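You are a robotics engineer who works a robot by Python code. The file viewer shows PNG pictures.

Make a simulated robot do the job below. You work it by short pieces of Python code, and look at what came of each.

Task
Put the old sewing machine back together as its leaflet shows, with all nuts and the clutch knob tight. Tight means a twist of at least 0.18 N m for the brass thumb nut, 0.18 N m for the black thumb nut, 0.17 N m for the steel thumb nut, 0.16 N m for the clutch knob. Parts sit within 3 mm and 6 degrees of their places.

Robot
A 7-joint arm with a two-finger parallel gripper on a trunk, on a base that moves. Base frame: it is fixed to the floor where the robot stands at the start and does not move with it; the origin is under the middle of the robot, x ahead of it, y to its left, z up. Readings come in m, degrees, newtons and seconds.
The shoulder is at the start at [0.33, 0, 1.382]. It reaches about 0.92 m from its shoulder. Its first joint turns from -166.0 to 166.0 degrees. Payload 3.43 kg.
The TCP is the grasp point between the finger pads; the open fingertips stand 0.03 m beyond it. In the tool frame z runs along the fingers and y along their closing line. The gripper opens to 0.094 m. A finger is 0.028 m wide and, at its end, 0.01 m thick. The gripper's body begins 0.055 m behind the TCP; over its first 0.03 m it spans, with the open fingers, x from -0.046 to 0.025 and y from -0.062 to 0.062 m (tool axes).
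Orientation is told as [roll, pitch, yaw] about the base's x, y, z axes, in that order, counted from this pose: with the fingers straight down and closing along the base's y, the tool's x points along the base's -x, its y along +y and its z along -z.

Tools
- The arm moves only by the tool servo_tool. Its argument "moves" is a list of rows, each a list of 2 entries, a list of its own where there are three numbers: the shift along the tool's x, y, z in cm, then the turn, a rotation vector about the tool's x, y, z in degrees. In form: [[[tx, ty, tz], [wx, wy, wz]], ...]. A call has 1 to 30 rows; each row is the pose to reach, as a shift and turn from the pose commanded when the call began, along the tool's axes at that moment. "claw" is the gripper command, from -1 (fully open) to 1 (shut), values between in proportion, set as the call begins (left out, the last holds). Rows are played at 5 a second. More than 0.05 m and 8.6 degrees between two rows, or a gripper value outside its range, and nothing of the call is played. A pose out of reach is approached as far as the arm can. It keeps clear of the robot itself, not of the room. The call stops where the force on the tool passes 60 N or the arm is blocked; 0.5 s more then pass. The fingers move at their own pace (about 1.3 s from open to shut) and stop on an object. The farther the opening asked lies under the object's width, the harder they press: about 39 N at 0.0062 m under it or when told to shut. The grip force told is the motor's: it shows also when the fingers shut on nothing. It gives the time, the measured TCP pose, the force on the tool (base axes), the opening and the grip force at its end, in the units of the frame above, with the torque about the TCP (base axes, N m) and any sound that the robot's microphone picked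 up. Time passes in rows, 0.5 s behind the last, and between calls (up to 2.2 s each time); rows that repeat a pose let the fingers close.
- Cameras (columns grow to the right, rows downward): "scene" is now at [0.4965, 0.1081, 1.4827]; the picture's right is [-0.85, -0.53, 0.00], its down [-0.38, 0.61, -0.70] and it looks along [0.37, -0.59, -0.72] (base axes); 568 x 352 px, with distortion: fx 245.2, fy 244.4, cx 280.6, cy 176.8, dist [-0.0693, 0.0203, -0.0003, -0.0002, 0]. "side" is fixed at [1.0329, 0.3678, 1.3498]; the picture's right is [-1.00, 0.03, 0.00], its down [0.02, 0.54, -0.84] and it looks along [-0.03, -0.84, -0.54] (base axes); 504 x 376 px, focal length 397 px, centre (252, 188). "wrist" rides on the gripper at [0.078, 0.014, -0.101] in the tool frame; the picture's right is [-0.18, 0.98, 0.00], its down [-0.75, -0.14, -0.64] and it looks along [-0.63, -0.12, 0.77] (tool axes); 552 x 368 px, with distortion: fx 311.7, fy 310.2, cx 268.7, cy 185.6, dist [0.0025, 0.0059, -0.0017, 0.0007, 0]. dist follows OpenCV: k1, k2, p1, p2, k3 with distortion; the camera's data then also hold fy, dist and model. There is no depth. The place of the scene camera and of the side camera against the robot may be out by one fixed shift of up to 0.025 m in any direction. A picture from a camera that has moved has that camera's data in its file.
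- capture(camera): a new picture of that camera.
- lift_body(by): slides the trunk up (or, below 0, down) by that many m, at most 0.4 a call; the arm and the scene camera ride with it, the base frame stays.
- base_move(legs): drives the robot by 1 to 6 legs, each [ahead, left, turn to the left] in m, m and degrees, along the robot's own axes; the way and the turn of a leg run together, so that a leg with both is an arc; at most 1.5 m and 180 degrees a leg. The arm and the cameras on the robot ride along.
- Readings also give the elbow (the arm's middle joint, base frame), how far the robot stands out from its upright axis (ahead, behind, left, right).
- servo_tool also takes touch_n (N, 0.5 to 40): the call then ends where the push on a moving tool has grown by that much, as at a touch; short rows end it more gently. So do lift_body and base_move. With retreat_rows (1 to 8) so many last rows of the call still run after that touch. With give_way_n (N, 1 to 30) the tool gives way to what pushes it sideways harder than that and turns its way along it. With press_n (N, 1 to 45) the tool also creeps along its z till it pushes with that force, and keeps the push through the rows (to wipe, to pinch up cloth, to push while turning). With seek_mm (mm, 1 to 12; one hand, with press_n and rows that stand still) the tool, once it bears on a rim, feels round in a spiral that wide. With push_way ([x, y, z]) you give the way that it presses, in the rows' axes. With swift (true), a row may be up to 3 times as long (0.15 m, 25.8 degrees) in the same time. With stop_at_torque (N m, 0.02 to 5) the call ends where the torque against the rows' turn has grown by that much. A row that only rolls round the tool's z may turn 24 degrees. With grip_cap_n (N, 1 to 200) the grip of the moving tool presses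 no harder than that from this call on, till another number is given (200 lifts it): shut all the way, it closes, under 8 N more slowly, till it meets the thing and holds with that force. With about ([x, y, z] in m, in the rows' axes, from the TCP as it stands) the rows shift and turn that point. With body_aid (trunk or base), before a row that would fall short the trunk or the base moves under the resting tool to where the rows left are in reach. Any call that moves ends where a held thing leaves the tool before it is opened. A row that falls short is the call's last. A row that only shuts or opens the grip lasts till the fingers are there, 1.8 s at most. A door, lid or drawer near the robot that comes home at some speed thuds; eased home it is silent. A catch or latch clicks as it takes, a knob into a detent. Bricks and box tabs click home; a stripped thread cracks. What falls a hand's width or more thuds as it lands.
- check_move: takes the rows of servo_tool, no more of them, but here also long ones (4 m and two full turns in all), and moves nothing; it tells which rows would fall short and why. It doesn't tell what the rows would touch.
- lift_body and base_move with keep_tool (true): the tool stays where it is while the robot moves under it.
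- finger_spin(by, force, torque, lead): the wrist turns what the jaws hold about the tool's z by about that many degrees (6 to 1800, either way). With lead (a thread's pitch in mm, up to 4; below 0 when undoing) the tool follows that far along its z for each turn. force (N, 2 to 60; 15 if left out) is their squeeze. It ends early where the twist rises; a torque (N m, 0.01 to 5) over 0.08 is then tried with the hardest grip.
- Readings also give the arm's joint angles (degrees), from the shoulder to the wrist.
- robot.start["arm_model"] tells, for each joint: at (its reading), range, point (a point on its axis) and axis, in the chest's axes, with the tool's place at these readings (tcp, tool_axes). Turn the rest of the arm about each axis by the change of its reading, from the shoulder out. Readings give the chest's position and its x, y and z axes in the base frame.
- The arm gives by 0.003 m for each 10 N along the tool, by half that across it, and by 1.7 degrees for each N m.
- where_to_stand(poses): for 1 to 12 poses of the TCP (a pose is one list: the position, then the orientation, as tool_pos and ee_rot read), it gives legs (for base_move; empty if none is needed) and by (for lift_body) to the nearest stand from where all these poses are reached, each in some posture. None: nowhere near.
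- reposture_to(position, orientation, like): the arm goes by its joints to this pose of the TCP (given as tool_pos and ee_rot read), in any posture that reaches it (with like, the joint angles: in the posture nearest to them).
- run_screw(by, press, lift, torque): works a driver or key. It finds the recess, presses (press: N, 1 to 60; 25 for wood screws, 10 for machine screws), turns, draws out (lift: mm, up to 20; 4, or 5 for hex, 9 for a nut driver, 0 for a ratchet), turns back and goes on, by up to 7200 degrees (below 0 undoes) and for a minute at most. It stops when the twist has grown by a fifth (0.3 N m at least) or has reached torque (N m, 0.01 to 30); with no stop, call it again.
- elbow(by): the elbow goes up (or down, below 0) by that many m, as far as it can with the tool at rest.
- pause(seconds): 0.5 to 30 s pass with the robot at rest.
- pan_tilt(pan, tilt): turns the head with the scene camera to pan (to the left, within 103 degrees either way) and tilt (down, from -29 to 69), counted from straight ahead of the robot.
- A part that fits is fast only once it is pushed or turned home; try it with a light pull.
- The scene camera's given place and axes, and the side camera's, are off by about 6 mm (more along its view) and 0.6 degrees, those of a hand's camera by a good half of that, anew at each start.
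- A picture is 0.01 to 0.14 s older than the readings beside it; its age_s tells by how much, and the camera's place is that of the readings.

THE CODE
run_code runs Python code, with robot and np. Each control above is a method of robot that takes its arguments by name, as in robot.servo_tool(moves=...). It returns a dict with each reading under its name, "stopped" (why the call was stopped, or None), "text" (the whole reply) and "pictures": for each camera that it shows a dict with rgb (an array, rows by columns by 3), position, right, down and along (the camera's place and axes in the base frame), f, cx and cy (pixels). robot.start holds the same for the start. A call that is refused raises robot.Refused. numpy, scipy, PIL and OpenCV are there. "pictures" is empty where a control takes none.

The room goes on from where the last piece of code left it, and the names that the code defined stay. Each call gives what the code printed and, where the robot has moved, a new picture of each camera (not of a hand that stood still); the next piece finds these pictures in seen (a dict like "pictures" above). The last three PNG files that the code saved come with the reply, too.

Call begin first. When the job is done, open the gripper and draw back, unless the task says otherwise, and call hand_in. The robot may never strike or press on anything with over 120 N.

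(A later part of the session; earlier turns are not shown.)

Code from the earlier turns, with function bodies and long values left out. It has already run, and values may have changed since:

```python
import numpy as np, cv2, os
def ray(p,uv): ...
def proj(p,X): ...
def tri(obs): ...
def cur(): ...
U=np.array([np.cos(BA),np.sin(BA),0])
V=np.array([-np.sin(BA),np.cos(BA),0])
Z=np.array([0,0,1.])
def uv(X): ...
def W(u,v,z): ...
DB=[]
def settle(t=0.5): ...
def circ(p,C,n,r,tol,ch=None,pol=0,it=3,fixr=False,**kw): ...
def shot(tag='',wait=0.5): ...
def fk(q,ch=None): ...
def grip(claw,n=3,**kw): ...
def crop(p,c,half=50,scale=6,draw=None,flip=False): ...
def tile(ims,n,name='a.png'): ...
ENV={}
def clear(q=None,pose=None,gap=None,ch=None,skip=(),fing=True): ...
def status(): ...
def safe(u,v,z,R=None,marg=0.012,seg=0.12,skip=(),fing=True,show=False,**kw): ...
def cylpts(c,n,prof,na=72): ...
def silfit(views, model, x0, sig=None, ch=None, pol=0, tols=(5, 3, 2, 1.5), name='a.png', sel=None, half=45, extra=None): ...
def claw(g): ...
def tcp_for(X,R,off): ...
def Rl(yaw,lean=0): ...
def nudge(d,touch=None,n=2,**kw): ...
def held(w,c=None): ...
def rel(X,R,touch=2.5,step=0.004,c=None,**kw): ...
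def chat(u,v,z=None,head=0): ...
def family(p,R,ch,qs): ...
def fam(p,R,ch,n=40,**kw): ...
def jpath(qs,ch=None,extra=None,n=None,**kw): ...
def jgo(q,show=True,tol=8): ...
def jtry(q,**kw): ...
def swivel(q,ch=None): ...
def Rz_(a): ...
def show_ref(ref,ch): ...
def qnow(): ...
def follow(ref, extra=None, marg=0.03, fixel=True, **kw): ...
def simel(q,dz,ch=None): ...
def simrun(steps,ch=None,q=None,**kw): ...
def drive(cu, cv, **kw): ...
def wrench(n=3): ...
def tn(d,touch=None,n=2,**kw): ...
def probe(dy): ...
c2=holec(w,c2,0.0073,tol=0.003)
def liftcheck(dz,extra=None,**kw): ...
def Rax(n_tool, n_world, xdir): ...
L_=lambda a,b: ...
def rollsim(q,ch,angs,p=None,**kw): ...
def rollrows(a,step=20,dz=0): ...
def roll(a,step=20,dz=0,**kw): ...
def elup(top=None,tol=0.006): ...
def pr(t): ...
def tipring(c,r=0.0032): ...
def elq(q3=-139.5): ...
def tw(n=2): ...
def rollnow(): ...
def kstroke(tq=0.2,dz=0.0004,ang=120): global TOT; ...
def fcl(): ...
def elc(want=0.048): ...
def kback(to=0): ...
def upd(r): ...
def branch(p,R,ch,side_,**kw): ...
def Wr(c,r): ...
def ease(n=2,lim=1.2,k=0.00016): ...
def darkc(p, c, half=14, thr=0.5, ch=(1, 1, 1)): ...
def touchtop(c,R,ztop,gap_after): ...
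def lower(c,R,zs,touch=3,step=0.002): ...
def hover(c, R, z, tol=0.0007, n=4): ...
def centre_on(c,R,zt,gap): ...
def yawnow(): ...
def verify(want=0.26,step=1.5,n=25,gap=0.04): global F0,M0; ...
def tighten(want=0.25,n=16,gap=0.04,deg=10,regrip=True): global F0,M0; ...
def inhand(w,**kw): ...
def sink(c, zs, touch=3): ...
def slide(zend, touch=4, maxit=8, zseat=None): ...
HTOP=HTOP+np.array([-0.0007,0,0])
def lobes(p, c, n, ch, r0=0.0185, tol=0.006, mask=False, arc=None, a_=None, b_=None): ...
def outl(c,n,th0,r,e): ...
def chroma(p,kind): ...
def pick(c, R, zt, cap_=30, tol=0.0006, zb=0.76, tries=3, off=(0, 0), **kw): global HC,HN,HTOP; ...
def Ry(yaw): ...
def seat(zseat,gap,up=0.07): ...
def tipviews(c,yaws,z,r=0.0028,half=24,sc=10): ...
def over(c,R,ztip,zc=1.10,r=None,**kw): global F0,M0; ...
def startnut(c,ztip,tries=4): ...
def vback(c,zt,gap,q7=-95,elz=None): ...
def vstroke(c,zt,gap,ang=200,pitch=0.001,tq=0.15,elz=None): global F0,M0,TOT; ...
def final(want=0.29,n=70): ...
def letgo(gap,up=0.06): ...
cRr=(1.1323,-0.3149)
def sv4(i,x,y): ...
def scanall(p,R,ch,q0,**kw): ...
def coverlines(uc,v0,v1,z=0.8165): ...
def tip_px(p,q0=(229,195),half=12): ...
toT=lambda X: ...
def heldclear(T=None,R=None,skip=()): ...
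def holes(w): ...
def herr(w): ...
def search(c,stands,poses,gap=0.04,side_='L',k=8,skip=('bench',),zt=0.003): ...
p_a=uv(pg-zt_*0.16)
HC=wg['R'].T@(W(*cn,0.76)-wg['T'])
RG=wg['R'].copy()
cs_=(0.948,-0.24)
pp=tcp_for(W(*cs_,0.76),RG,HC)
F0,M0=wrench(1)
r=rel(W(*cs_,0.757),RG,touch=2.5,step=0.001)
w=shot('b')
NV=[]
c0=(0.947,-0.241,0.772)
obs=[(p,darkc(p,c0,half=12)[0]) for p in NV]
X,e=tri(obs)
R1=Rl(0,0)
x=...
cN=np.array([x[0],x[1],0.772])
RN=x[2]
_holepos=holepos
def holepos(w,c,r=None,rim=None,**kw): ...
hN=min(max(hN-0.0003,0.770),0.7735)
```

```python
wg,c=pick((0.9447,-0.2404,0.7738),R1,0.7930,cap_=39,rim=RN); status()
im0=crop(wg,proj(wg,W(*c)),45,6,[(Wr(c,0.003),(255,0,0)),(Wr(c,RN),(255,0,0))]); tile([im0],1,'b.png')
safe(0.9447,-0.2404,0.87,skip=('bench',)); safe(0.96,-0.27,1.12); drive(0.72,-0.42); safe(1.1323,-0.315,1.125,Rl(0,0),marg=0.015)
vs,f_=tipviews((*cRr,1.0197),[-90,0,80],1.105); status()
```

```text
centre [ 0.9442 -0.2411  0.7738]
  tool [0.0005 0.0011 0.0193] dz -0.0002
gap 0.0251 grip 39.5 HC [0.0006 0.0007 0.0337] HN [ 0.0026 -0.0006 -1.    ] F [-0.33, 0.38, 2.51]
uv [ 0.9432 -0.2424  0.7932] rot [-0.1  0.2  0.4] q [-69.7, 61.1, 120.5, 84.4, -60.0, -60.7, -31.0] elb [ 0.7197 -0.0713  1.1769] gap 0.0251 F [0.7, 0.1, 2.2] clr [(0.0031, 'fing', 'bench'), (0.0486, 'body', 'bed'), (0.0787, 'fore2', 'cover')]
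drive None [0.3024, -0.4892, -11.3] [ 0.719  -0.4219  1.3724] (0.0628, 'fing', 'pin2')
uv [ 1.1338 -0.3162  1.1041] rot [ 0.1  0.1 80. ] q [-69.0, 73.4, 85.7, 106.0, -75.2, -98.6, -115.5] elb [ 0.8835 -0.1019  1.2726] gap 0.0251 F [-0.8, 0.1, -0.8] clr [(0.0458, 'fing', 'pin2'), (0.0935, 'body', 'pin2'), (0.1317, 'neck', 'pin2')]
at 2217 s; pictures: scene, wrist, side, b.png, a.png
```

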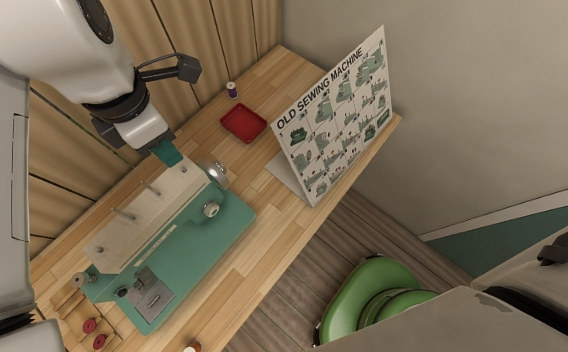

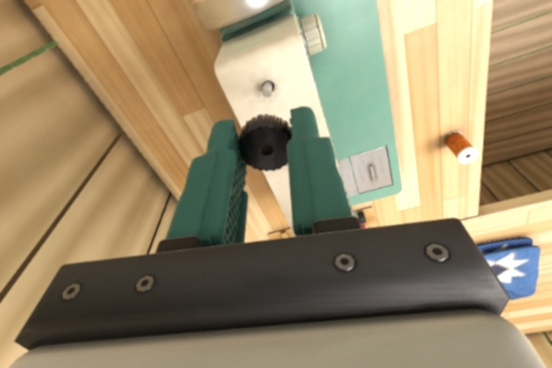

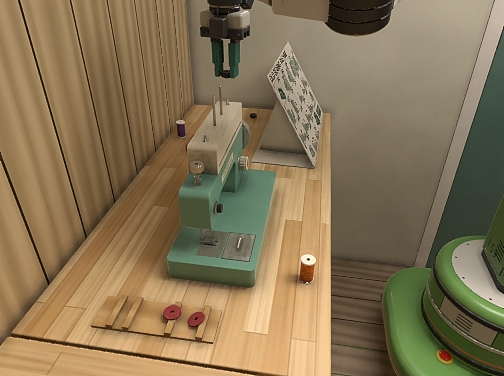

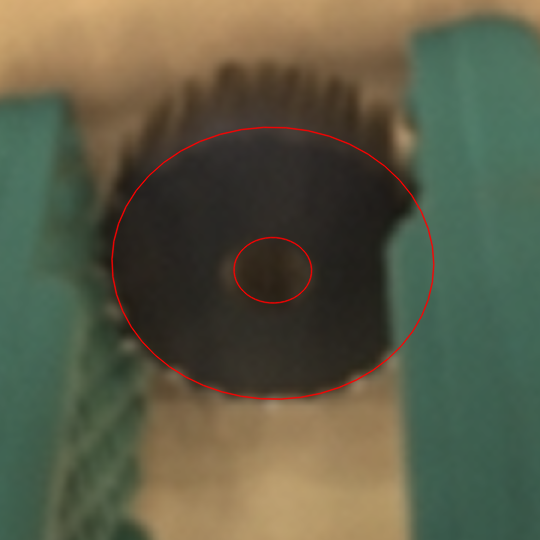

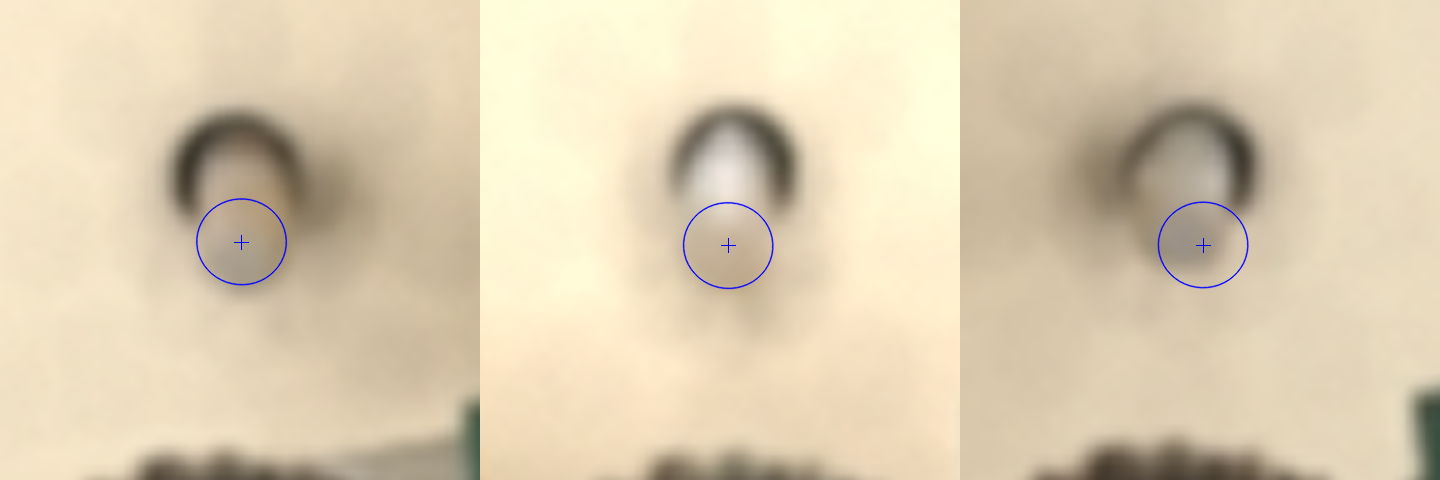

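```python
X,e=tri([f_(0,240,257),f_(1,727,248),f_(2,1186,238)]); print(uv(X),e); cP2=tuple(uv(X)[:2])
HC[:2]=[0.0005,0.0002]; HTOP[:2]=[0.0005,0.0002]
RS=Ry(80); w=over(cP2,RS,1.0197,zc=1.10,rim=RN)
print(startnut(cP2,1.0197))
```

```text
[ 1.1325 -0.3155  1.02  ] [0.813  0.8766 1.0144]
in hand [-0.   0.3  0. ] held [ 1.1335 -0.3148  1.0404]
held [ 1.1326 -0.3159  1.0238]
   [ 1.1322 -0.3153  1.0124] True (array([-0.2, -0.9,  1.2]), -0.03, array([0.  , 0.06, 0.03]))
True
at 2224 s; pictures: scene, wrist, side
```

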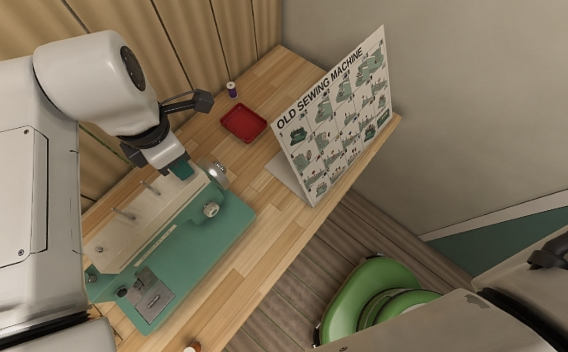

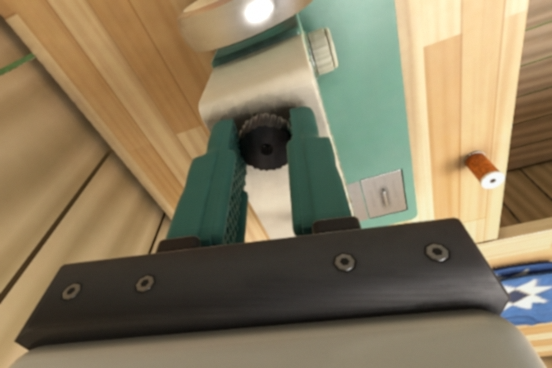

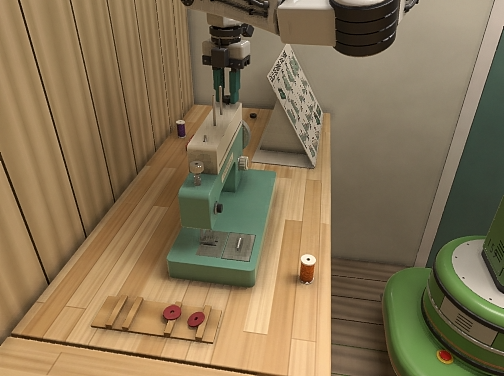

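```python
def firststroke():
    ease()
    r=upd(robot.servo_tool(moves=[[[0,0,0],[0,0,10*i]] for i in range(1,19)],press_n=3,stop_at_torque=0.15)); print(r['stopped']); w=shot('a'); print(held(w),tw(2),qnow())
    z0=uv(cur()[0])[2]; r=tn((0,0,-0.003),n=4); F=tw(1)[0]; dz=uv(cur()[0])[2]-z0; print('pull',F,dz); r=tn((0,0,0.002),n=3); print(tw(1)); status()
    return F[2]<-2.5 and dz<0.001
ok=firststroke(); print(ok)
if ok:
    TOT=180; cA=cP2; zt=uv(DB[-1]['T'])[2]-0.0004
    for i in range(10):
        st=vstroke(cA,zt,0.04,elz=1.22); zt=max(1.0400,zt-0.00055)
        if st: break
```

```text
None
[ 1.133  -0.315   1.0117] (array([-0.8,  0. ,  4. ]), -0.045, array([0.06, 0.04, 0.04])) [-68.2  80.5 100.9 103.5 -77.9 -81.6  63.1]
pull [-0.4 -1.1 -7.9] 0.0
(array([-1.7, -0.5,  1. ]), 0.03, array([ 0.04,  0.09, -0.03]))
uv [ 1.1321 -0.3161  1.0447] rot [   0.1    0.  -100.1] q [-68.3, 80.4, 100.8, 103.5, -77.9, -81.7, 62.8] elb [ 0.8894 -0.0985  1.3049] gap 0.0248 F [-1.5, -0.9, 0.5] clr [(0.0065, 'fing', 'postR'), (0.0458, 'body', 'pin2'), (0.069, 'cam', 'pin2')]
True
turn 200 tot 380 z 1.0459 F [ 1.8  2.  -0. ] [ 0.2 -3.6  0.2] tz 0.008 gap 0.024 q7 92.7 elb 1.318 
turn 200 tot 580 z 1.045 F [-0.4 -0.5  0.7] [-2.4  1.8  0.9] tz -0.05 gap 0.026 q7 90.0 elb 1.317 
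turn 200 tot 781 z 1.042 F [-1.1  0.1  1. ] [-1.5  2.3  1. ] tz -0.01 gap 0.0242 q7 89.9 elb 1.319 
turn 200 tot 981 z 1.0411 F [-4.2  1.1 -0.1] [ 0.3 -1.5 -0.4] tz 0.06 gap 0.0254 q7 89.3 elb 1.318 
turn 200 tot 1181 z 1.0407 F [-2.2  0.   1.6] [-0.7  0.2  1.5] tz 0.039 gap 0.0239 q7 90.5 elb 1.32 
turn 200 tot 1381 z 1.0418 F [ 0.5 -0.4  1.1] [-1.8  2.5  3.7] tz 0.022 gap 0.0256 q7 90.4 elb 1.318 
turn 69 tot 1450 z 1.0404 F [-0.4  0.1 -0.4] [0.6 0.9 0.4] tz 0.041 gap 0.0243 q7 -38.7 elb 1.256 STOP
at 2310 s; pictures: scene, wrist, side
```

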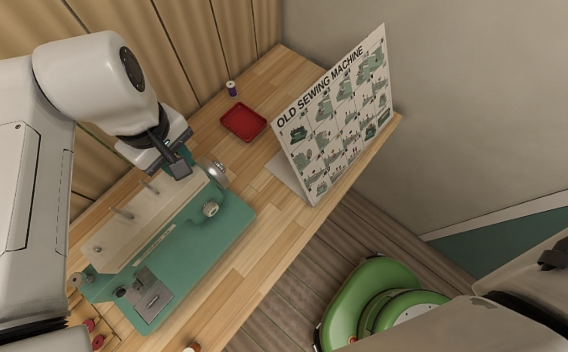

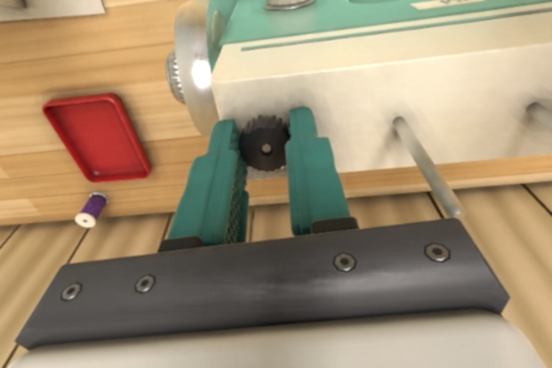

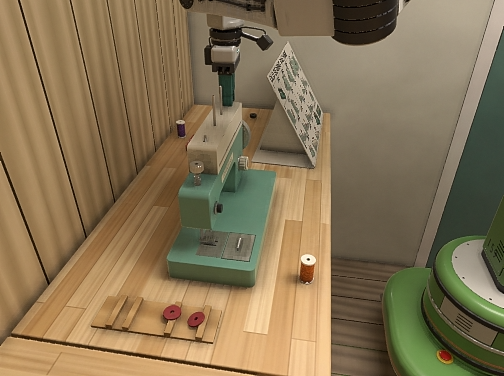

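```python
t_=final(); print(t_)
```

```text
[(0.3, -0.09, -0.06, 0.0245), (1.2, -0.16, -0.07, 0.0245), (3.5, -0.18, -0.07, 0.0244), (6.1, -0.18, -0.04, 0.0244), (8.6, -0.13, -0.05, 0.0244), (10.8, -0.2, 0.01, 0.0244), (13.1, -0.22, -0.06, 0.0243), (15.5, -0.22, -0.04, 0.0241), (18.2, -0.18, -0.07, 0.0241), (20.4, -0.18, -0.04, 0.0241), (22.9, -0.24, -0.07, 0.0241), (25.3, -0.24, -0.07, 0.0241), (27.8, -0.2, -0.1, 0.0241), (30.0, -0.17, -0.07, 0.0241), (32.4, -0.25, -0.08, 0.0241), (34.8, -0.23, -0.07, 0.0241), (37.3, -0.28, -0.06, 0.0241), (39.7, -0.24, -0.07, 0.0241), (42.0, -0.25, -0.08, 0.0241), (44.4, -0.21, -0.07, 0.0241), (46.8, -0.24, -0.09, 0.0241), (49.4, -0.27, -0.09, 0.0241), (51.4, -0.27, -0.09, 0.0241), (53.9, -0.31, -0.09, 0.0241), (56.3, -0.3, -0.08, 0.0241), (58.6, -0.26, -0.09, 0.0241), (61.0, -0.35, -0.07, 0.0241), (63.3, -0.34, -0.08, 0.0241), (66.0, -0.32, -0.09, 0.0241), (68.4, -0.3, -0.11, 0.0241), (70.6, -0.27, -0.06, 0.0241), (73.0, -0.25, -0.09, 0.0241), (75.3, -0.25, -0.07, 0.0241), (77.8, -0.35, -0.09, 0.0241), (80.2, -0.39, -0.07, 0.0241), (82.7, -0.32, -0.12, 0.0241), (84.9, -0.32, -0.12, 0.0241), (87.4, -0.4, -0.09, 0.0241), (89.6, -0.34, -0.07, 0.0241), (92.4, -0.39, -0.1, 0.0241), (94.6, -0.36, -0.12, 0.0241), (97.2, -0.39, -0.12, 0.0241), (99.4, -0.34, -0.09, 0.0241), (102.1, -0.38, -0.12, 0.0241), (104.2, -0.4, -0.1, 0.0241), (106.5, -0.32, -0.09, 0.0243), (108.9, -0.45, -0.09, 0.0243), (111.6, -0.46, -0.14, 0.0243), (113.8, -0.49, -0.13, 0.0243), (116.2, -0.42, -0.1, 0.0243), (118.5, -0.44, -0.11, 0.0243), (120.9, -0.45, -0.14, 0.0243), (123.5, -0.41, -0.16, 0.0243), (125.2, -0.39, -0.13, 0.0243), (127.4, -0.47, -0.11, 0.0243), (129.8, -0.41, -0.1, 0.0243), (132.1, -0.5, -0.18, 0.0243), (133.6, -0.47, -0.18, 0.0243), (135.3, -0.52, -0.14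, 0.0244), (137.7, -0.44, -0.14, 0.0244), (140.1, -0.47, -0.06, 0.0243), (142.1, -0.4, -0.19, 0.0243), (143.8, -0.35, -0.15, 0.0243), (146.1, -0.34, -0.03, 0.0244), (148.7, -0.55, -0.05, 0.0244), (151.0, -0.57, -0.11, 0.0244), (153.4, -0.57, -0.15, 0.0244), (155.1, -0.52, -0.21, 0.0244), (155.7, -0.16, -0.11, 0.0243), (158.2, -0.63, 0.01, 0.0243)]
-0.008
at 2493 s; pictures: scene, wrist, side
```

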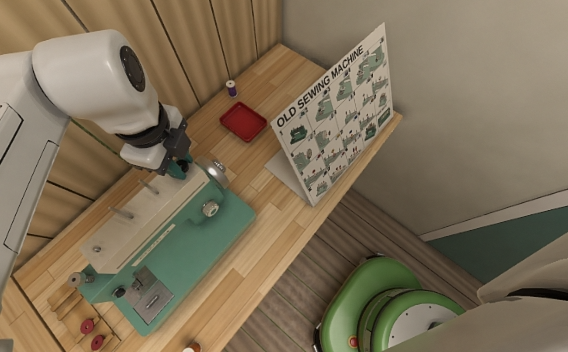

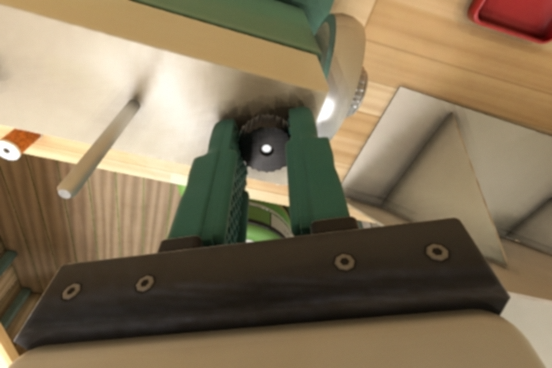

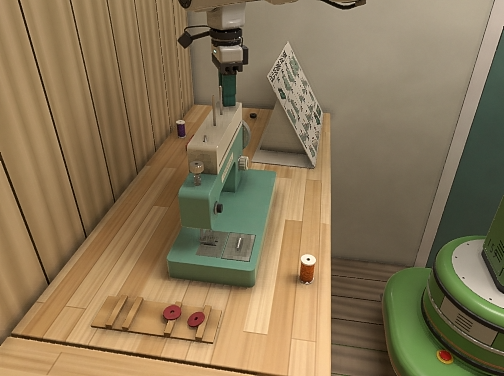

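```python
def tzr(r): return round(float((np.array(r['moment'])-M0)@cur()[1][:,2]),2)
y0=yawnow(); print(tw(3))
for i in range(8):
    r=upd(robot.servo_tool(moves=[[[0,0,0],[0,0,0.2]],[[0,0,0],[0,0,0.4]]])); L_=[tzr(r)]+[tzr(settle(0.5)) for k in range(6)]
    print(round((y0-yawnow()+5)%360-5,1),L_,round(np.mean(L_[2:]),3),r['finger_gap'],r['contact_force'])
    if np.mean(L_[2:])<-0.26: break
```

```text
(array([-1.3, -0.5,  0.7]), 0.017, array([ 0.13,  0.13, -0.02]))
0.2 [-0.31, -0.35, -0.13, -0.1, -0.04, -0.01, -0.14] -0.084 0.0243 [-1.4, -0.1, -0.3]
0.6 [-0.27, -0.19, -0.12, 0.01, -0.03, -0.14, -0.1] -0.076 0.0243 [-1.1, -0.4, -0.6]
1.1 [-0.35, -0.08, -0.01, -0.25, -0.11, -0.14, -0.19] -0.14 0.0243 [0.1, 0.2, 0.5]
1.4 [-0.2, -0.16, -0.19, -0.18, -0.15, -0.12, -0.14] -0.156 0.0243 [0.5, -3.3, 0.1]
1.5 [-0.2, -0.13, -0.17, -0.16, -0.15, -0.13, -0.12] -0.146 0.0243 [0.0, -3.1, -0.1]
2.4 [-0.46, -0.2, -0.26, -0.19, -0.02, -0.16, -0.16] -0.158 0.0243 [-0.4, -1.0, 0.4]
2.6 [-0.27, -0.27, -0.07, -0.12, -0.13, -0.14, -0.16] -0.124 0.0243 [-2.4, -2.2, 1.3]
3.0 [-0.16, -0.22, -0.04, -0.14, -0.19, -0.18, -0.18] -0.146 0.0243 [-1.3, -2.2, -0.4]
at 2523 s; pictures: scene, wrist, side
```

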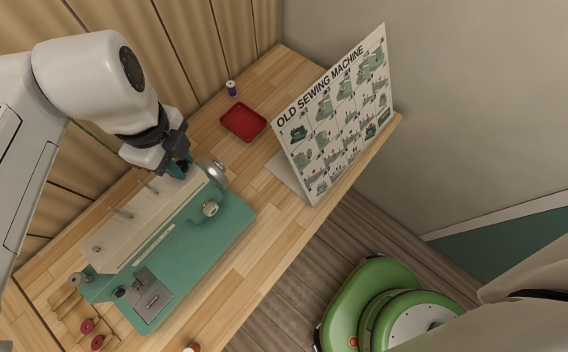

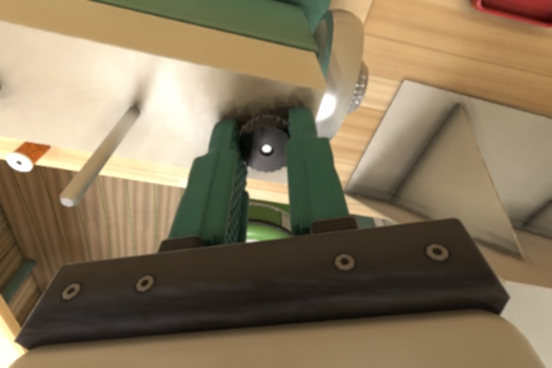

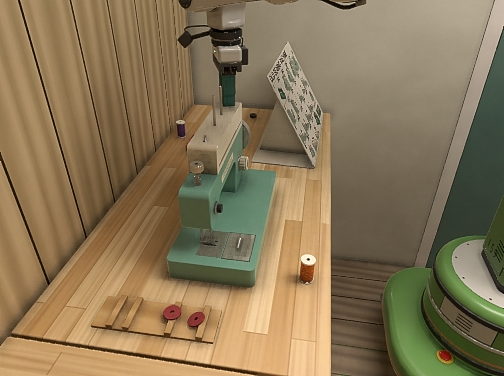

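```python
import inspect
w=letgo(0.05); status()
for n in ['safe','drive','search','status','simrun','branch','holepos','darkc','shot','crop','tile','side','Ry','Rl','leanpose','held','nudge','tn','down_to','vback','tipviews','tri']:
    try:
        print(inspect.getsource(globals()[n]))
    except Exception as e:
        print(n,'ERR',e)
```

```text
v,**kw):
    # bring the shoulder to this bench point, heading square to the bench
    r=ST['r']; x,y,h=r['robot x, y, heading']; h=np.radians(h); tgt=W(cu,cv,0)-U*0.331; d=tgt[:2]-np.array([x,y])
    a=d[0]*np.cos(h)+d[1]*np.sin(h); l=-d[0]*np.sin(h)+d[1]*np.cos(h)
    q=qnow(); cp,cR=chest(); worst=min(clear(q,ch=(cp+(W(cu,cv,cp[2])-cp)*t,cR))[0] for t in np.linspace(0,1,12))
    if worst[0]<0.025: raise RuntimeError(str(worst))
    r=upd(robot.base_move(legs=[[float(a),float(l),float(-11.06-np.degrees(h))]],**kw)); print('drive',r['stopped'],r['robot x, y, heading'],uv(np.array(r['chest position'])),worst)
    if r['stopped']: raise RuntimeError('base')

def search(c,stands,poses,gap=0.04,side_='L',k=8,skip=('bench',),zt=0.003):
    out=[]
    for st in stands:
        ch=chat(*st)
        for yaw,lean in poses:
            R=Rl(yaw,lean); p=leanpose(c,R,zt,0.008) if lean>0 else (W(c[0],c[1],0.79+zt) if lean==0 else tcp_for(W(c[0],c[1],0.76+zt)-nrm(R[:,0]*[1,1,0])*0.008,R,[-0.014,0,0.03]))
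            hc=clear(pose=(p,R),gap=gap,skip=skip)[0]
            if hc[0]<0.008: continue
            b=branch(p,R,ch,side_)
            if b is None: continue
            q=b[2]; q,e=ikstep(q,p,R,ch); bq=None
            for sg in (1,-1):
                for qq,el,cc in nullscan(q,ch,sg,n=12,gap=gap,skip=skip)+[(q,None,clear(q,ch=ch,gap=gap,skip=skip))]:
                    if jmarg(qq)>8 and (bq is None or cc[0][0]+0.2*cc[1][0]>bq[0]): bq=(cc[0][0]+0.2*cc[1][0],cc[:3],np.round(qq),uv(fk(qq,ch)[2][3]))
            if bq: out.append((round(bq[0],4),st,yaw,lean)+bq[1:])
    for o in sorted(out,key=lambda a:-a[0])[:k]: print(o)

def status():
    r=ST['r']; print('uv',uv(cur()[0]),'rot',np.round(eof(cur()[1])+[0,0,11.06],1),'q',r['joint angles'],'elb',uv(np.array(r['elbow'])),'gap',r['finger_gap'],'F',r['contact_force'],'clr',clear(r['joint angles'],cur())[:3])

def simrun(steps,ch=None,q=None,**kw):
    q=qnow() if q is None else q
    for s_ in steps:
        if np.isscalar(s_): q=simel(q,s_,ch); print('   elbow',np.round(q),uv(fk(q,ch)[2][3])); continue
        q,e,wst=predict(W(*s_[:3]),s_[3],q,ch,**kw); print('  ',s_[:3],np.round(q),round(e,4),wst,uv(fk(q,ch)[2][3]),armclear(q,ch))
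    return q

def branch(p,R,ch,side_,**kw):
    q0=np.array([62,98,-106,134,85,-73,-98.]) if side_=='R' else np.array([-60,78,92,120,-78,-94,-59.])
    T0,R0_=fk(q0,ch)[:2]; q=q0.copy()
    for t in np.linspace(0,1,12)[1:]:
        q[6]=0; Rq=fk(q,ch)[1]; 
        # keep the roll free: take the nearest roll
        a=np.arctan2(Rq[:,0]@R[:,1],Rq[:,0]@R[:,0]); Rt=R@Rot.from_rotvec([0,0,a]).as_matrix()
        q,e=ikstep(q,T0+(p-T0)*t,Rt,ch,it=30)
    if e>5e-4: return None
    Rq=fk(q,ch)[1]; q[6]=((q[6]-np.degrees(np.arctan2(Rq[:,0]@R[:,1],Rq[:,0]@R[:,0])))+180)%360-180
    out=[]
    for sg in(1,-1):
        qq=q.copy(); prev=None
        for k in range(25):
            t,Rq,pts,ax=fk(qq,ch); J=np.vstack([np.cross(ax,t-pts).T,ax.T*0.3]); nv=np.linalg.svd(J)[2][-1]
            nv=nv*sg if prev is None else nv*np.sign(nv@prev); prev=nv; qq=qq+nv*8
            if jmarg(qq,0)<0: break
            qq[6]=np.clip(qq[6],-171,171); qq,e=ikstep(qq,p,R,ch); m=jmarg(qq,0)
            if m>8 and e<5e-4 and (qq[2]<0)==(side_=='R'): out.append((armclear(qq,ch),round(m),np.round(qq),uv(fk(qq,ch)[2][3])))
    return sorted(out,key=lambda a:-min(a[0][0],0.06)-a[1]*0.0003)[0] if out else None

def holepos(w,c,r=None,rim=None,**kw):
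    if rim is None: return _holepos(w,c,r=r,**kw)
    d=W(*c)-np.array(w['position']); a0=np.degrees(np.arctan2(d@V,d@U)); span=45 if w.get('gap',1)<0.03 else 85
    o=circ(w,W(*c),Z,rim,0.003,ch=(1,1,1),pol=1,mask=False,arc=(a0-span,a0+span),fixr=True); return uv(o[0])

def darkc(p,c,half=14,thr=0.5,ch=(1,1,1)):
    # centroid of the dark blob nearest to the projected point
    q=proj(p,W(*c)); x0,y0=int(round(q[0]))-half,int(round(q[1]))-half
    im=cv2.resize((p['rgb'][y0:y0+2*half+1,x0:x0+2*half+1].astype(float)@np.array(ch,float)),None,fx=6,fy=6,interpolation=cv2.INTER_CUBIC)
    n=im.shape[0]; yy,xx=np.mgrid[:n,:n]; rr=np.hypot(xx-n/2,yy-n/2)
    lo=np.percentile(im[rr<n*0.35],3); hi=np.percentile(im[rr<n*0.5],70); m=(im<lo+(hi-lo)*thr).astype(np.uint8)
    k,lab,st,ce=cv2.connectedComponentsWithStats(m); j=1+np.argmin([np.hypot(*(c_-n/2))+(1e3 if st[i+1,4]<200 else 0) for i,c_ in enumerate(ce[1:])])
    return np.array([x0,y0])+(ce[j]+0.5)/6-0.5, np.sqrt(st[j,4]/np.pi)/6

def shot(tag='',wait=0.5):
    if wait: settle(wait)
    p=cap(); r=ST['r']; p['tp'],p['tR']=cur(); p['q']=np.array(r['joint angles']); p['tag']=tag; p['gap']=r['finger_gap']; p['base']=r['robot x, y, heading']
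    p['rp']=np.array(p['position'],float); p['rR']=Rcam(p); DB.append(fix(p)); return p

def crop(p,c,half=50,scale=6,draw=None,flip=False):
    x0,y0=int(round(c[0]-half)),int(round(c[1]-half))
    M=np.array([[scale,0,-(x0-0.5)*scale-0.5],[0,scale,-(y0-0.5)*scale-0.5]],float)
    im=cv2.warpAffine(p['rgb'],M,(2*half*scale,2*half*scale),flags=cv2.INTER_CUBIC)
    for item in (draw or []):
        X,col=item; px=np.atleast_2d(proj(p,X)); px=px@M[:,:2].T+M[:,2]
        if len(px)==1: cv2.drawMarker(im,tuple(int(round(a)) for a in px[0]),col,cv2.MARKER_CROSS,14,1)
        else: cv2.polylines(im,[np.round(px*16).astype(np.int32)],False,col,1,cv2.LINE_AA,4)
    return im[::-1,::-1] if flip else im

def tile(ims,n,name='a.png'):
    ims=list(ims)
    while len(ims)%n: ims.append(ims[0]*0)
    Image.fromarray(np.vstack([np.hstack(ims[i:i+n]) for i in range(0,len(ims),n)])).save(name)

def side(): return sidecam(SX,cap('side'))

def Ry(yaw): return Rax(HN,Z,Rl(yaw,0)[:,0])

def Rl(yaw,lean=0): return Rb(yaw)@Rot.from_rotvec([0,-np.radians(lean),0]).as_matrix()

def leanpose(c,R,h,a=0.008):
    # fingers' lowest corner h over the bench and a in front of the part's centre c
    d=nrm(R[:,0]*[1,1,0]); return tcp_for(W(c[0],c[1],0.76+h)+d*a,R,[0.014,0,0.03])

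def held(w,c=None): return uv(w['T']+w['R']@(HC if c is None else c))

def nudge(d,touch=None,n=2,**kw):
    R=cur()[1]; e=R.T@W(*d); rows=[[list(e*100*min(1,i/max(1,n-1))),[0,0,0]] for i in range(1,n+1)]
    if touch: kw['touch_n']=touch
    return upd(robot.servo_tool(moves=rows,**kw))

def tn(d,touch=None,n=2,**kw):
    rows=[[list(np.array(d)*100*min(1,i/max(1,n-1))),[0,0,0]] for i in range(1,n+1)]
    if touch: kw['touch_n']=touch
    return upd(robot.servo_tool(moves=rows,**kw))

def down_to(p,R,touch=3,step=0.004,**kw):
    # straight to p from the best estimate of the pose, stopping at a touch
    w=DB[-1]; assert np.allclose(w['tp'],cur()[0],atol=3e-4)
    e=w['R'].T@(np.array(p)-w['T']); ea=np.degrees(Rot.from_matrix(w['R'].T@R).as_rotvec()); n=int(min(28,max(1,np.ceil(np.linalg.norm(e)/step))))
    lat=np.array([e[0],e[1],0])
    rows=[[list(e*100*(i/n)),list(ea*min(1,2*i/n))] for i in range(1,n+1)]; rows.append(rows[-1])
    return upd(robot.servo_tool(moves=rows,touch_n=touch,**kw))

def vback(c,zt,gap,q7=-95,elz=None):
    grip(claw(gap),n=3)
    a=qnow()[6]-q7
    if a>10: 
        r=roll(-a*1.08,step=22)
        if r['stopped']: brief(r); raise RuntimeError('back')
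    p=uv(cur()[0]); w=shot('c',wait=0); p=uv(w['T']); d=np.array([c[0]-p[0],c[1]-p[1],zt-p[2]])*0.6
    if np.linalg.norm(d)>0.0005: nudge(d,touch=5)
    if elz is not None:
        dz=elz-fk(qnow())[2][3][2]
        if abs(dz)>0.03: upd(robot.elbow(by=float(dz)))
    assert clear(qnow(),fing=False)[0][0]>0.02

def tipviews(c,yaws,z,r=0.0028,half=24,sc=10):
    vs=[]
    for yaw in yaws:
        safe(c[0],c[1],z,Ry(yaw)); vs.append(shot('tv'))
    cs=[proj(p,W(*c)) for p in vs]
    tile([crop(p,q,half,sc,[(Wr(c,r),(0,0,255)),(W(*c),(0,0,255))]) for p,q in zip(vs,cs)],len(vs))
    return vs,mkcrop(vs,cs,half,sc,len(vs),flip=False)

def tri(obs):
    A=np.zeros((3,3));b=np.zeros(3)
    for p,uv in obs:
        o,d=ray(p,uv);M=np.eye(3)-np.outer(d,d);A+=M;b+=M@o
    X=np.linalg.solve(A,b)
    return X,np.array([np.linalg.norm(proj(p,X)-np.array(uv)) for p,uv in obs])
at 2527 s; pictures: scene, wrist, side
```

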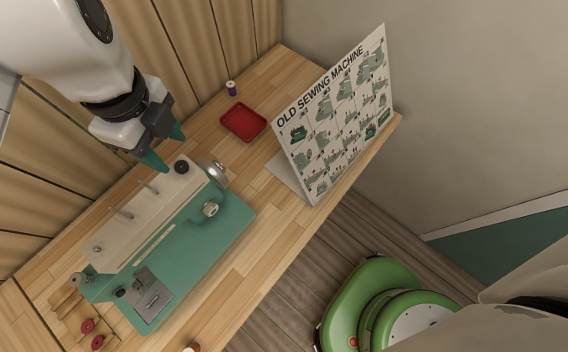

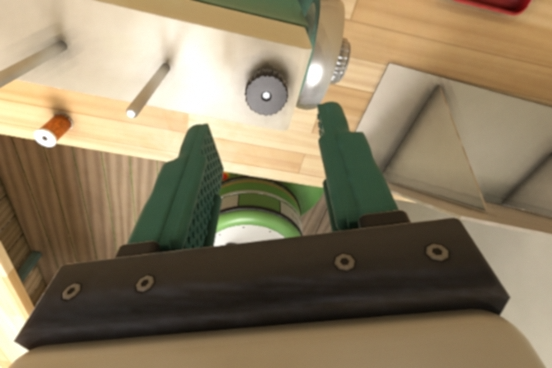

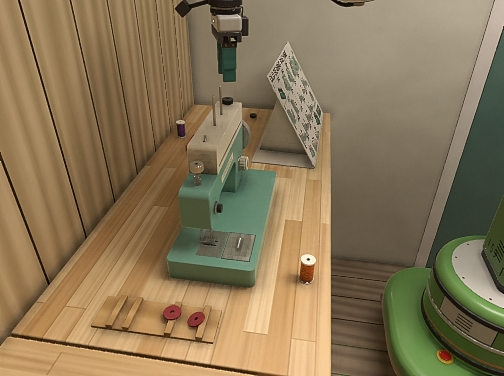

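```python
status()
print(list(ENV.keys()))
for k in ENV:
    if 'leaf' in k or k in('purple','spool','rack','tray','pin1','pin2'): print(k,ENV[k])
```

```text
uv [ 1.1306 -0.3165  1.1017] rot [   0.5    0.5 -157.3] q [-69.1, 82.0, 92.7, 106.4, -81.4, -89.1, 119.5] elb [ 0.8841 -0.0928  1.3128] gap 0.0502 F [0.2, 0.9, 0.1] clr [(0.0236, 'fing', 'pin2'), (0.0847, 'body', 'pin2'), (0.1291, 'neck', 'pin2')]
['bench', 'sidetable', 'wall', 'rwall', 'shirt', 'bed', 'column', 'arm', 'knob', 'postL', 'postR', 'postC', 'postS', 'shaftW', 'shaftD', 'leaflet', 'leafbase', 'spool', 'purple', 'rack', 'tray', 'gus0', 'gus1', 'rod', 'stack', 'cover', 'pin1', 'pin2', 'knobC', 'wheel0', 'wheel3', 'wheel1', 'wheel4', 'wheel2', 'wheel5']
leaflet ('b', array([ 0.9874, -0.7081,  0.8935]), array([0.225, 0.152, 0.005]), array([[ 0.0208,  0.9997, -0.0116],
       [ 0.504 , -0.0005,  0.8637],
       [-0.8634,  0.0238,  0.5039]]))
leafbase ('b', array([ 1.0275, -0.7025,  0.763 ]), array([0.0975, 0.2175, 0.003 ]), array([[1., 0., 0.],
       [0., 1., 0.],
       [0., 0., 1.]]))
spool ('c', array([ 0.916, -0.034,  0.76 ]), array([ 0.916, -0.034,  0.8  ]), 0.017)
purple ('c', array([ 1.37  , -0.6325,  0.76  ]), array([ 1.37  , -0.6325,  0.8   ]), 0.016)
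rack ('b', array([1.17  , 0.108 , 0.7725]), array([0.105 , 0.04  , 0.0125]), array([[1., 0., 0.],
       [0., 1., 0.],
       [0., 0., 1.]]))
tray ('b', array([ 1.2575, -0.5625,  0.77  ]), array([0.0675, 0.0525, 0.01  ]), array([[1., 0., 0.],
       [0., 1., 0.],
       [0., 0., 1.]]))
pin1 ('c', array([ 1.1322, -0.1925,  1.    ]), array([ 1.1322, -0.1925,  1.069 ]), 0.003)
pin2 ('c', array([ 1.1322, -0.2524,  1.    ]), array([ 1.1322, -0.2524,  1.069 ]), 0.003)
at 2527 s; pictures: none, as the robot has not moved
```

```python
N2=(1.158,-0.842)
search(N2,[(0.85,-0.52),(0.8,-0.55),(0.85,-0.56),(0.75,-0.55)],[(-175,0),(-160,0),(170,0),(-90,0),(-130,0),(90,0)],gap=0.05,k=12)
ch=chat(0.85,-0.52)
q=simrun([(1.2,-0.45,1.16,Rl(-170))])
```

```text
(0.0237, (0.85, -0.52), -175, 0, [(0.016, 'fing', 'leafbase'), (0.0384, 'body', 'gus1'), (0.049, 'wrist', 'leaflet')], array([ -1.,  56., 108.,  72., -61., -65.,  92.]), array([ 1.1532, -0.5495,  1.1529]))
(0.0237, (0.8, -0.55), -175, 0, [(0.016, 'fing', 'leafbase'), (0.0384, 'body', 'gus1'), (0.049, 'wrist', 'leaflet')], array([ -3.,  61., 113.,  67., -69., -60.,  99.]), array([ 1.1189, -0.5658,  1.1754]))
(0.0237, (0.85, -0.56), -175, 0, [(0.016, 'fing', 'leafbase'), (0.0384, 'body', 'gus1'), (0.049, 'wrist', 'leaflet')], array([ -9.,  57., 112.,  78., -59., -65.,  92.]), array([ 1.1544, -0.5494,  1.1529]))
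(0.0237, (0.75, -0.55), -175, 0, [(0.016, 'fing', 'leafbase'), (0.0384, 'body', 'gus1'), (0.049, 'wrist', 'leaflet')], array([  0.,  64., 116.,  56., -79., -56., 109.]), array([ 1.0756, -0.5863,  1.19  ]))
(0.0212, (0.85, -0.52), 170, 0, [(0.0131, 'fing', 'leafbase'), (0.0404, 'body', 'gus1'), (0.049, 'wrist', 'leaflet')], array([ -1.,  56., 108.,  72., -61., -65., 107.]), array([ 1.1532, -0.5495,  1.1529]))
(0.0212, (0.8, -0.55), 170, 0, [(0.0131, 'fing', 'leafbase'), (0.0404, 'body', 'gus1'), (0.049, 'wrist', 'leaflet')], array([ -3.,  61., 113.,  67., -69., -60., 114.]), array([ 1.1189, -0.5658,  1.1754]))
(0.0212, (0.85, -0.56), 170, 0, [(0.0131, 'fing', 'leafbase'), (0.0404, 'body', 'gus1'), (0.049, 'wrist', 'leaflet')], array([ -9.,  57., 112.,  78., -59., -65., 107.]), array([ 1.1544, -0.5494,  1.1529]))
(0.0212, (0.75, -0.55), 170, 0, [(0.0131, 'fing', 'leafbase'), (0.0404, 'body', 'gus1'), (0.049, 'wrist', 'leaflet')], array([  0.,  64., 116.,  56., -79., -56., 124.]), array([ 1.0756, -0.5863,  1.19  ]))
   (1.2, -0.45, 1.16) [-46.  87.  87.  95. -87. -93. 121.] 0.0 (0.0487, 'fing', 'pin2') [ 1.0062 -0.1833  1.3483] (0.1383, 'fore2', 'wall')
at 2527 s; pictures: none, as the robot has not moved
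```

```python
p=uv(cur()[0]); safe(p[0],p[1]-0.02,1.17,Rl(-160),show=True)
ch=chat(0.85,-0.52); q=qnow(); print(uv(fk(q,ch)[0]), clear(q,ch=ch)[:3])
q=simrun([(1.22,-0.6,1.12,Rl(-165)),(1.19,-0.75,1.05,Rl(-175)),(1.17,-0.82,0.95,Rl(-175)),(1.158,-0.842,0.87,Rl(-175)),(1.158,-0.842,0.793,Rl(-175))],ch,q,skip=('bench',))
```

```text
uv [ 1.1338 -0.335   1.1696] rot [   0.1    0.  -159.6] q [-65.9, 82.8, 83.2, 107.4, -85.1, -98.5, 118.7] elb [ 0.9033 -0.1002  1.3315] gap 0.0502 F [-0.2, -0.5, 0.2] clr [(0.0806, 'fing', 'pin2'), (0.1547, 'body', 'pin2'), (0.1747, 'cam', 'wall')]
[ 1.2638 -0.4319  1.1702] [(0.0449, 'cam', 'wall'), (0.0654, 'fore2', 'wall'), (0.0654, 'wrist', 'wall')]
   (1.22, -0.6, 1.12) [-46.  78.  88. 116. -80. -97.  96.] 0.0 (0.0509, 'cam', 'wall') [ 1.1283 -0.2843  1.2938] (0.0996, 'fore2', 'wall')
   (1.19, -0.75, 1.05) [-23.  72.  93. 107. -72. -93.  90.] 0.0 (0.0924, 'cam', 'wall') [ 1.1886 -0.4195  1.2523] (0.119, 'fore2', 'wall')
   (1.17, -0.82, 0.95) [-11.  63.  98.  94. -63. -85.  89.] 0.0 (0.0564, 'body', 'leaflet') [ 1.1799 -0.4923  1.2001] (0.117, 'fore2', 'rwall')
   (1.158, -0.842, 0.87) [ -6.  57. 101.  84. -57. -78.  91.] 0.0 (0.0516, 'body', 'leaflet') [ 1.1594 -0.5228  1.1635] (0.0878, 'elbow', 'leaflet')
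   (1.158, -0.842, 0.793) [ -3.  51. 102.  72. -54. -70.  96.] 0.0 (0.016, 'fing', 'leafbase') [ 1.1358 -0.5401  1.1329] (0.0495, 'elbow', 'leaflet')
at 2527 s; pictures: scene, wrist, side
```

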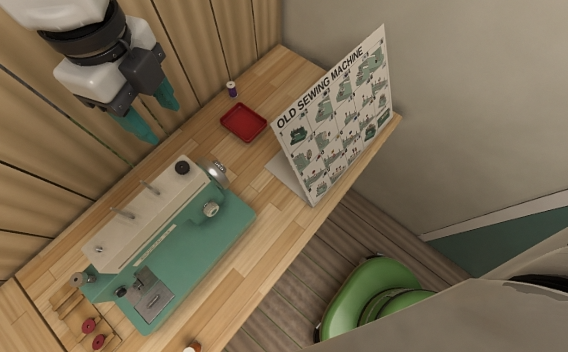

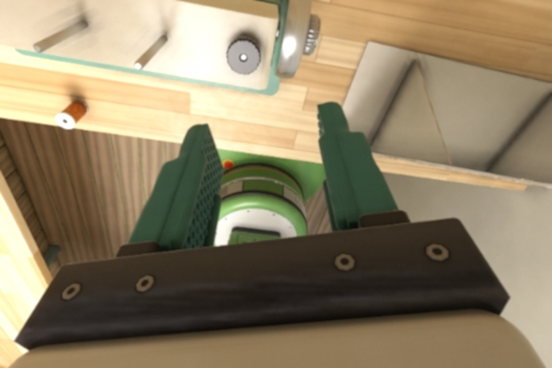

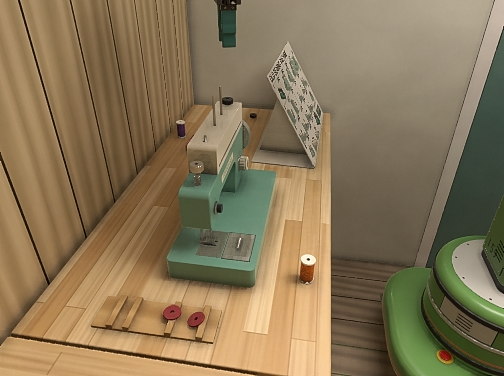

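```python
safe(1.09,-0.37,1.18,Rl(-160),show=True)
drive(0.85,-0.52); status()
safe(1.21,-0.6,1.14,Rl(-165),show=True)
safe(1.19,-0.75,1.05,Rl(-175),show=True)
safe(1.17,-0.82,0.95,Rl(-175),show=True)
w=shot('a'); tile([crop(w,proj(w,W(1.158,-0.842,0.7738)),50,6,[(Wr((1.158,-0.842,0.7738),RN),(255,0,0))])],1)
```

```text
uv [ 1.0891 -0.3701  1.1799] rot [  -0.     0.1 -159.9] q [-65.6, 81.9, 80.9, 117.4, -86.8, -101.7, 109.0] elb [ 0.9049 -0.1026  1.3201] gap 0.0502 F [0.2, -0.1, 0.3] clr [(0.1182, 'fing', 'pin2'), (0.1775, 'body', 'pin2'), (0.2194, 'cam', 'wall')]
drive None [0.4116, -0.6071, -11.1] [ 0.8493 -0.5174  1.3663] (0.0897, 'cam', 'wall')
uv [ 1.2185 -0.465   1.1792] rot [   0.1   -0.1 -160. ] q [-65.6, 81.9, 80.9, 117.2, -86.9, -101.8, 109.2] elb [ 1.0345 -0.1984  1.3216] gap 0.0502 F [-0.5, 0.2, -0.8] clr [(0.0897, 'cam', 'wall'), (0.1024, 'fore2', 'wall'), (0.1024, 'wrist', 'wall')]
uv [ 1.2096 -0.5992  1.1372] rot [   0.1    0.3 -165.1] q [-45.9, 79.9, 86.3, 118.2, -82.3, -97.9, 93.6] elb [ 1.1331 -0.2817  1.3023] gap 0.0502 F [0.3, 0.1, 0.3] clr [(0.0985, 'cam', 'wall'), (0.1014, 'fore2', 'wall'), (0.1014, 'wrist', 'wall')]
uv [ 1.1907 -0.7508  1.0489] rot [ -0.1   0.2 185.1] q [-21.8, 73.3, 93.3, 106.9, -72.9, -91.9, 89.4] elb [ 1.1929 -0.421   1.2581] gap 0.0502 F [-0.5, 0.1, 0.1] clr [(0.1056, 'fing', 'leaflet'), (0.1145, 'body', 'leaflet'), (0.1165, 'fore2', 'wall')]
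uv [ 1.169  -0.8206  0.9488] rot [  0.    0.2 185. ] q [-10.6, 64.3, 97.6, 94.4, -63.5, -85.2, 88.0] elb [ 1.1819 -0.4933  1.1994] gap 0.0502 F [-0.4, 0.1, 1.0] clr [(0.0552, 'body', 'leaflet'), (0.0779, 'neck', 'leaflet'), (0.0847, 'fing', 'leaflet')]
at 2536 s; pictures: scene, wrist, side, a.png
```

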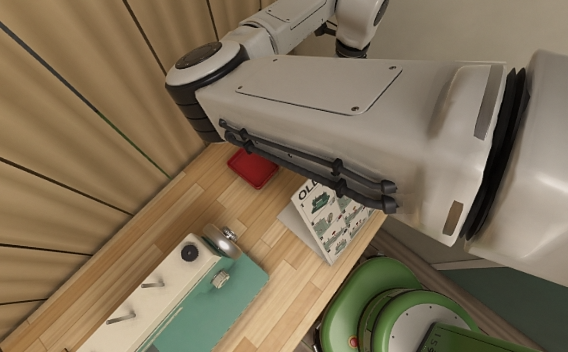

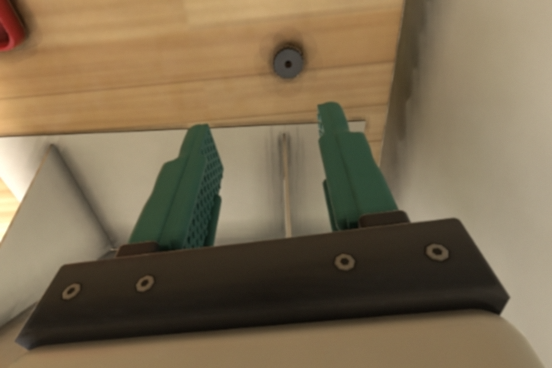

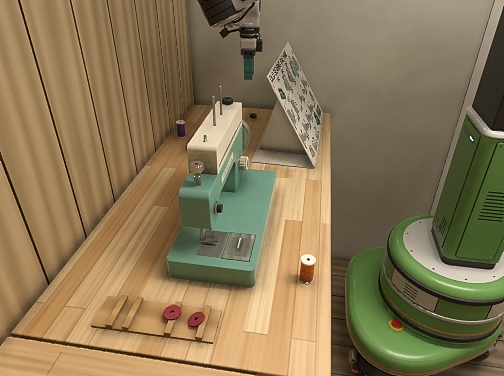

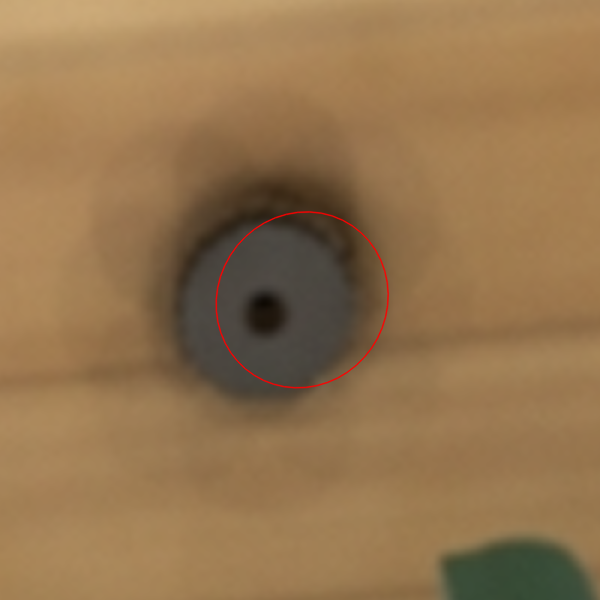

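```python
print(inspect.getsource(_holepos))
q0=proj(w,W(1.158,-0.842,0.7738)); px=q0+np.array([-35,13])/6
def onz(p,px,z):
    o,d=ray(p,px); return uv(o+d*(z-o[2])/d[2])
c=onz(w,px,0.7738); print(c)
c=holepos(w,c,half=8); print(c)
grip(claw(0.044),n=3)
safe(c[0],c[1],0.87,Rl(-175),show=True)
safe(c[0],c[1],0.835,Rl(-175),show=True,skip=('bench',))
w=shot('a'); c=holepos(w,c,half=12); c2=holepos(w,c,rim=RN); print(c,c2)
tile([crop(w,proj(w,W(*c)),50,8,[(Wr(c2,RN),(255,0,0)),(W(*c),(0,255,0))])],1)
```

```text
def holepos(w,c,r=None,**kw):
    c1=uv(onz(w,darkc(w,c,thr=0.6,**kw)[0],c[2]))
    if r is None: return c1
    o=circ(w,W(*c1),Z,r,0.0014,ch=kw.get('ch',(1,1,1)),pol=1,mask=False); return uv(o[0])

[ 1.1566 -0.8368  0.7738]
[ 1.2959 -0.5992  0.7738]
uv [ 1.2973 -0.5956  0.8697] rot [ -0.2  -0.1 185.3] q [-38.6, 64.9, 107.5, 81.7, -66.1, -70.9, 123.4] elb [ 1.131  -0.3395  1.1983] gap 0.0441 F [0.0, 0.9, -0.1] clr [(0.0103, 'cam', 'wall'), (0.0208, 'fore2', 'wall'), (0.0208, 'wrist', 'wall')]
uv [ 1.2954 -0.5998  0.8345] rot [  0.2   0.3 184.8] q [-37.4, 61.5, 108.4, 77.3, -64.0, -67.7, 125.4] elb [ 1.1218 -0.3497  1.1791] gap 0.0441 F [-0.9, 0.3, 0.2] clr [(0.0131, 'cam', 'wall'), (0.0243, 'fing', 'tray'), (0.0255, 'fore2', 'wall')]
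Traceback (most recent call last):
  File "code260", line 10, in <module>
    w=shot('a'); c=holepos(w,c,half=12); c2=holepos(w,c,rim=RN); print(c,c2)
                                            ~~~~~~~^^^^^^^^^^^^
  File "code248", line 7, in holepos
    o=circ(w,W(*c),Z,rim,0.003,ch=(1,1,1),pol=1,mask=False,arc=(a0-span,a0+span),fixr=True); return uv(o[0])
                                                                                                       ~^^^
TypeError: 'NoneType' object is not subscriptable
at 2541 s; pictures: scene, wrist, side
```

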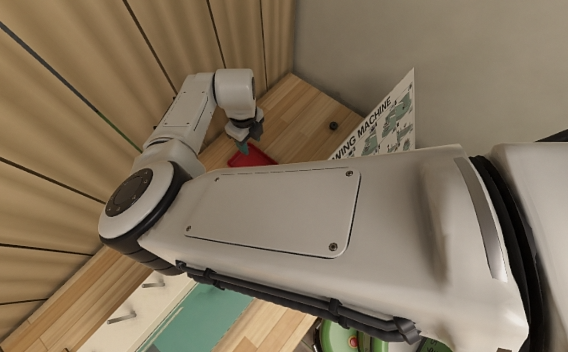

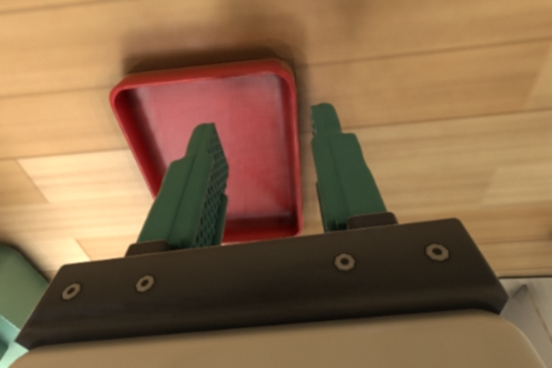

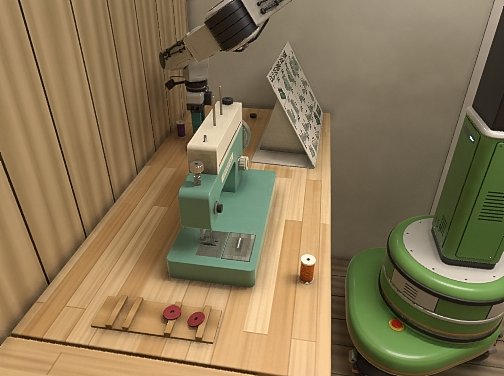

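```python
def onz(p,px,z):
    o,d=ray(p,px); return o+d*(z-o[2])/d[2]
wv=[p for p in DB if p['tag']=='a'][-2]
c=holepos(wv,(1.1566,-0.8368,0.7738),half=8); print(c)
assert np.hypot(c[0]-1.1566,c[1]+0.8368)<0.005
safe(1.25,-0.62,0.89,Rl(-175),show=True)
safe(1.19,-0.8,0.9,Rl(-175),show=True)
safe(c[0],c[1],0.87,Rl(-175),show=True)
safe(c[0],c[1],0.835,Rl(-175),show=True,skip=('bench',))
w=shot('a'); c=holepos(w,c,half=12); c2=holepos(w,c,rim=RN); print(c,c2)
tile([crop(w,proj(w,W(*c)),50,8,[(Wr(c2,RN),(255,0,0)),(W(*c),(0,255,0))])],1)
```

```text
[ 1.1569 -0.8367  0.7738]
uv [ 1.2513 -0.6195  0.8891] rot [ -0.2  -0.1 185.3] q [-39.8, 65.8, 109.3, 93.1, -63.6, -74.0, 113.4] elb [ 1.1279 -0.3324  1.2039] gap 0.0441 F [-0.1, -0.3, -0.8] clr [(0.0563, 'cam', 'wall'), (0.0627, 'fore2', 'wall'), (0.0627, 'wrist', 'wall')]
uv [ 1.1878 -0.7996  0.8995] rot [  0.    0.  184.8] q [-13.7, 60.7, 100.5, 89.3, -60.2, -80.5, 94.1] elb [ 1.1693 -0.477   1.1794] gap 0.0441 F [0.4, -0.3, -0.3] clr [(0.0751, 'body', 'leaflet'), (0.0832, 'neck', 'leaflet'), (0.1001, 'wrist', 'leaflet')]
uv [ 1.1566 -0.8373  0.8704] rot [  0.1   0.  184.8] q [-7.1, 57.0, 100.1, 85.3, -57.1, -79.0, 90.6] elb [ 1.158  -0.516   1.1552] gap 0.0441 F [-0.2, -0.1, -0.1] clr [(0.0525, 'neck', 'leaflet'), (0.0575, 'wrist', 'leaflet'), (0.0593, 'body', 'leaflet')]
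uv [ 1.1588 -0.8363  0.8362] rot [  0.1   0.1 185.2] q [-6.4, 55.0, 101.8, 80.6, -56.1, -74.9, 92.0] elb [ 1.1508 -0.5243  1.1468] gap 0.0441 F [0.3, 0.4, 0.4] clr [(0.0436, 'fing', 'leafbase'), (0.0466, 'wrist', 'leaflet'), (0.0525, 'body', 'gus1')]
[ 1.1574 -0.8378  0.7738] [ 1.1572 -0.8375  0.7738]
at 2546 s; pictures: scene, wrist, side, a.png
```

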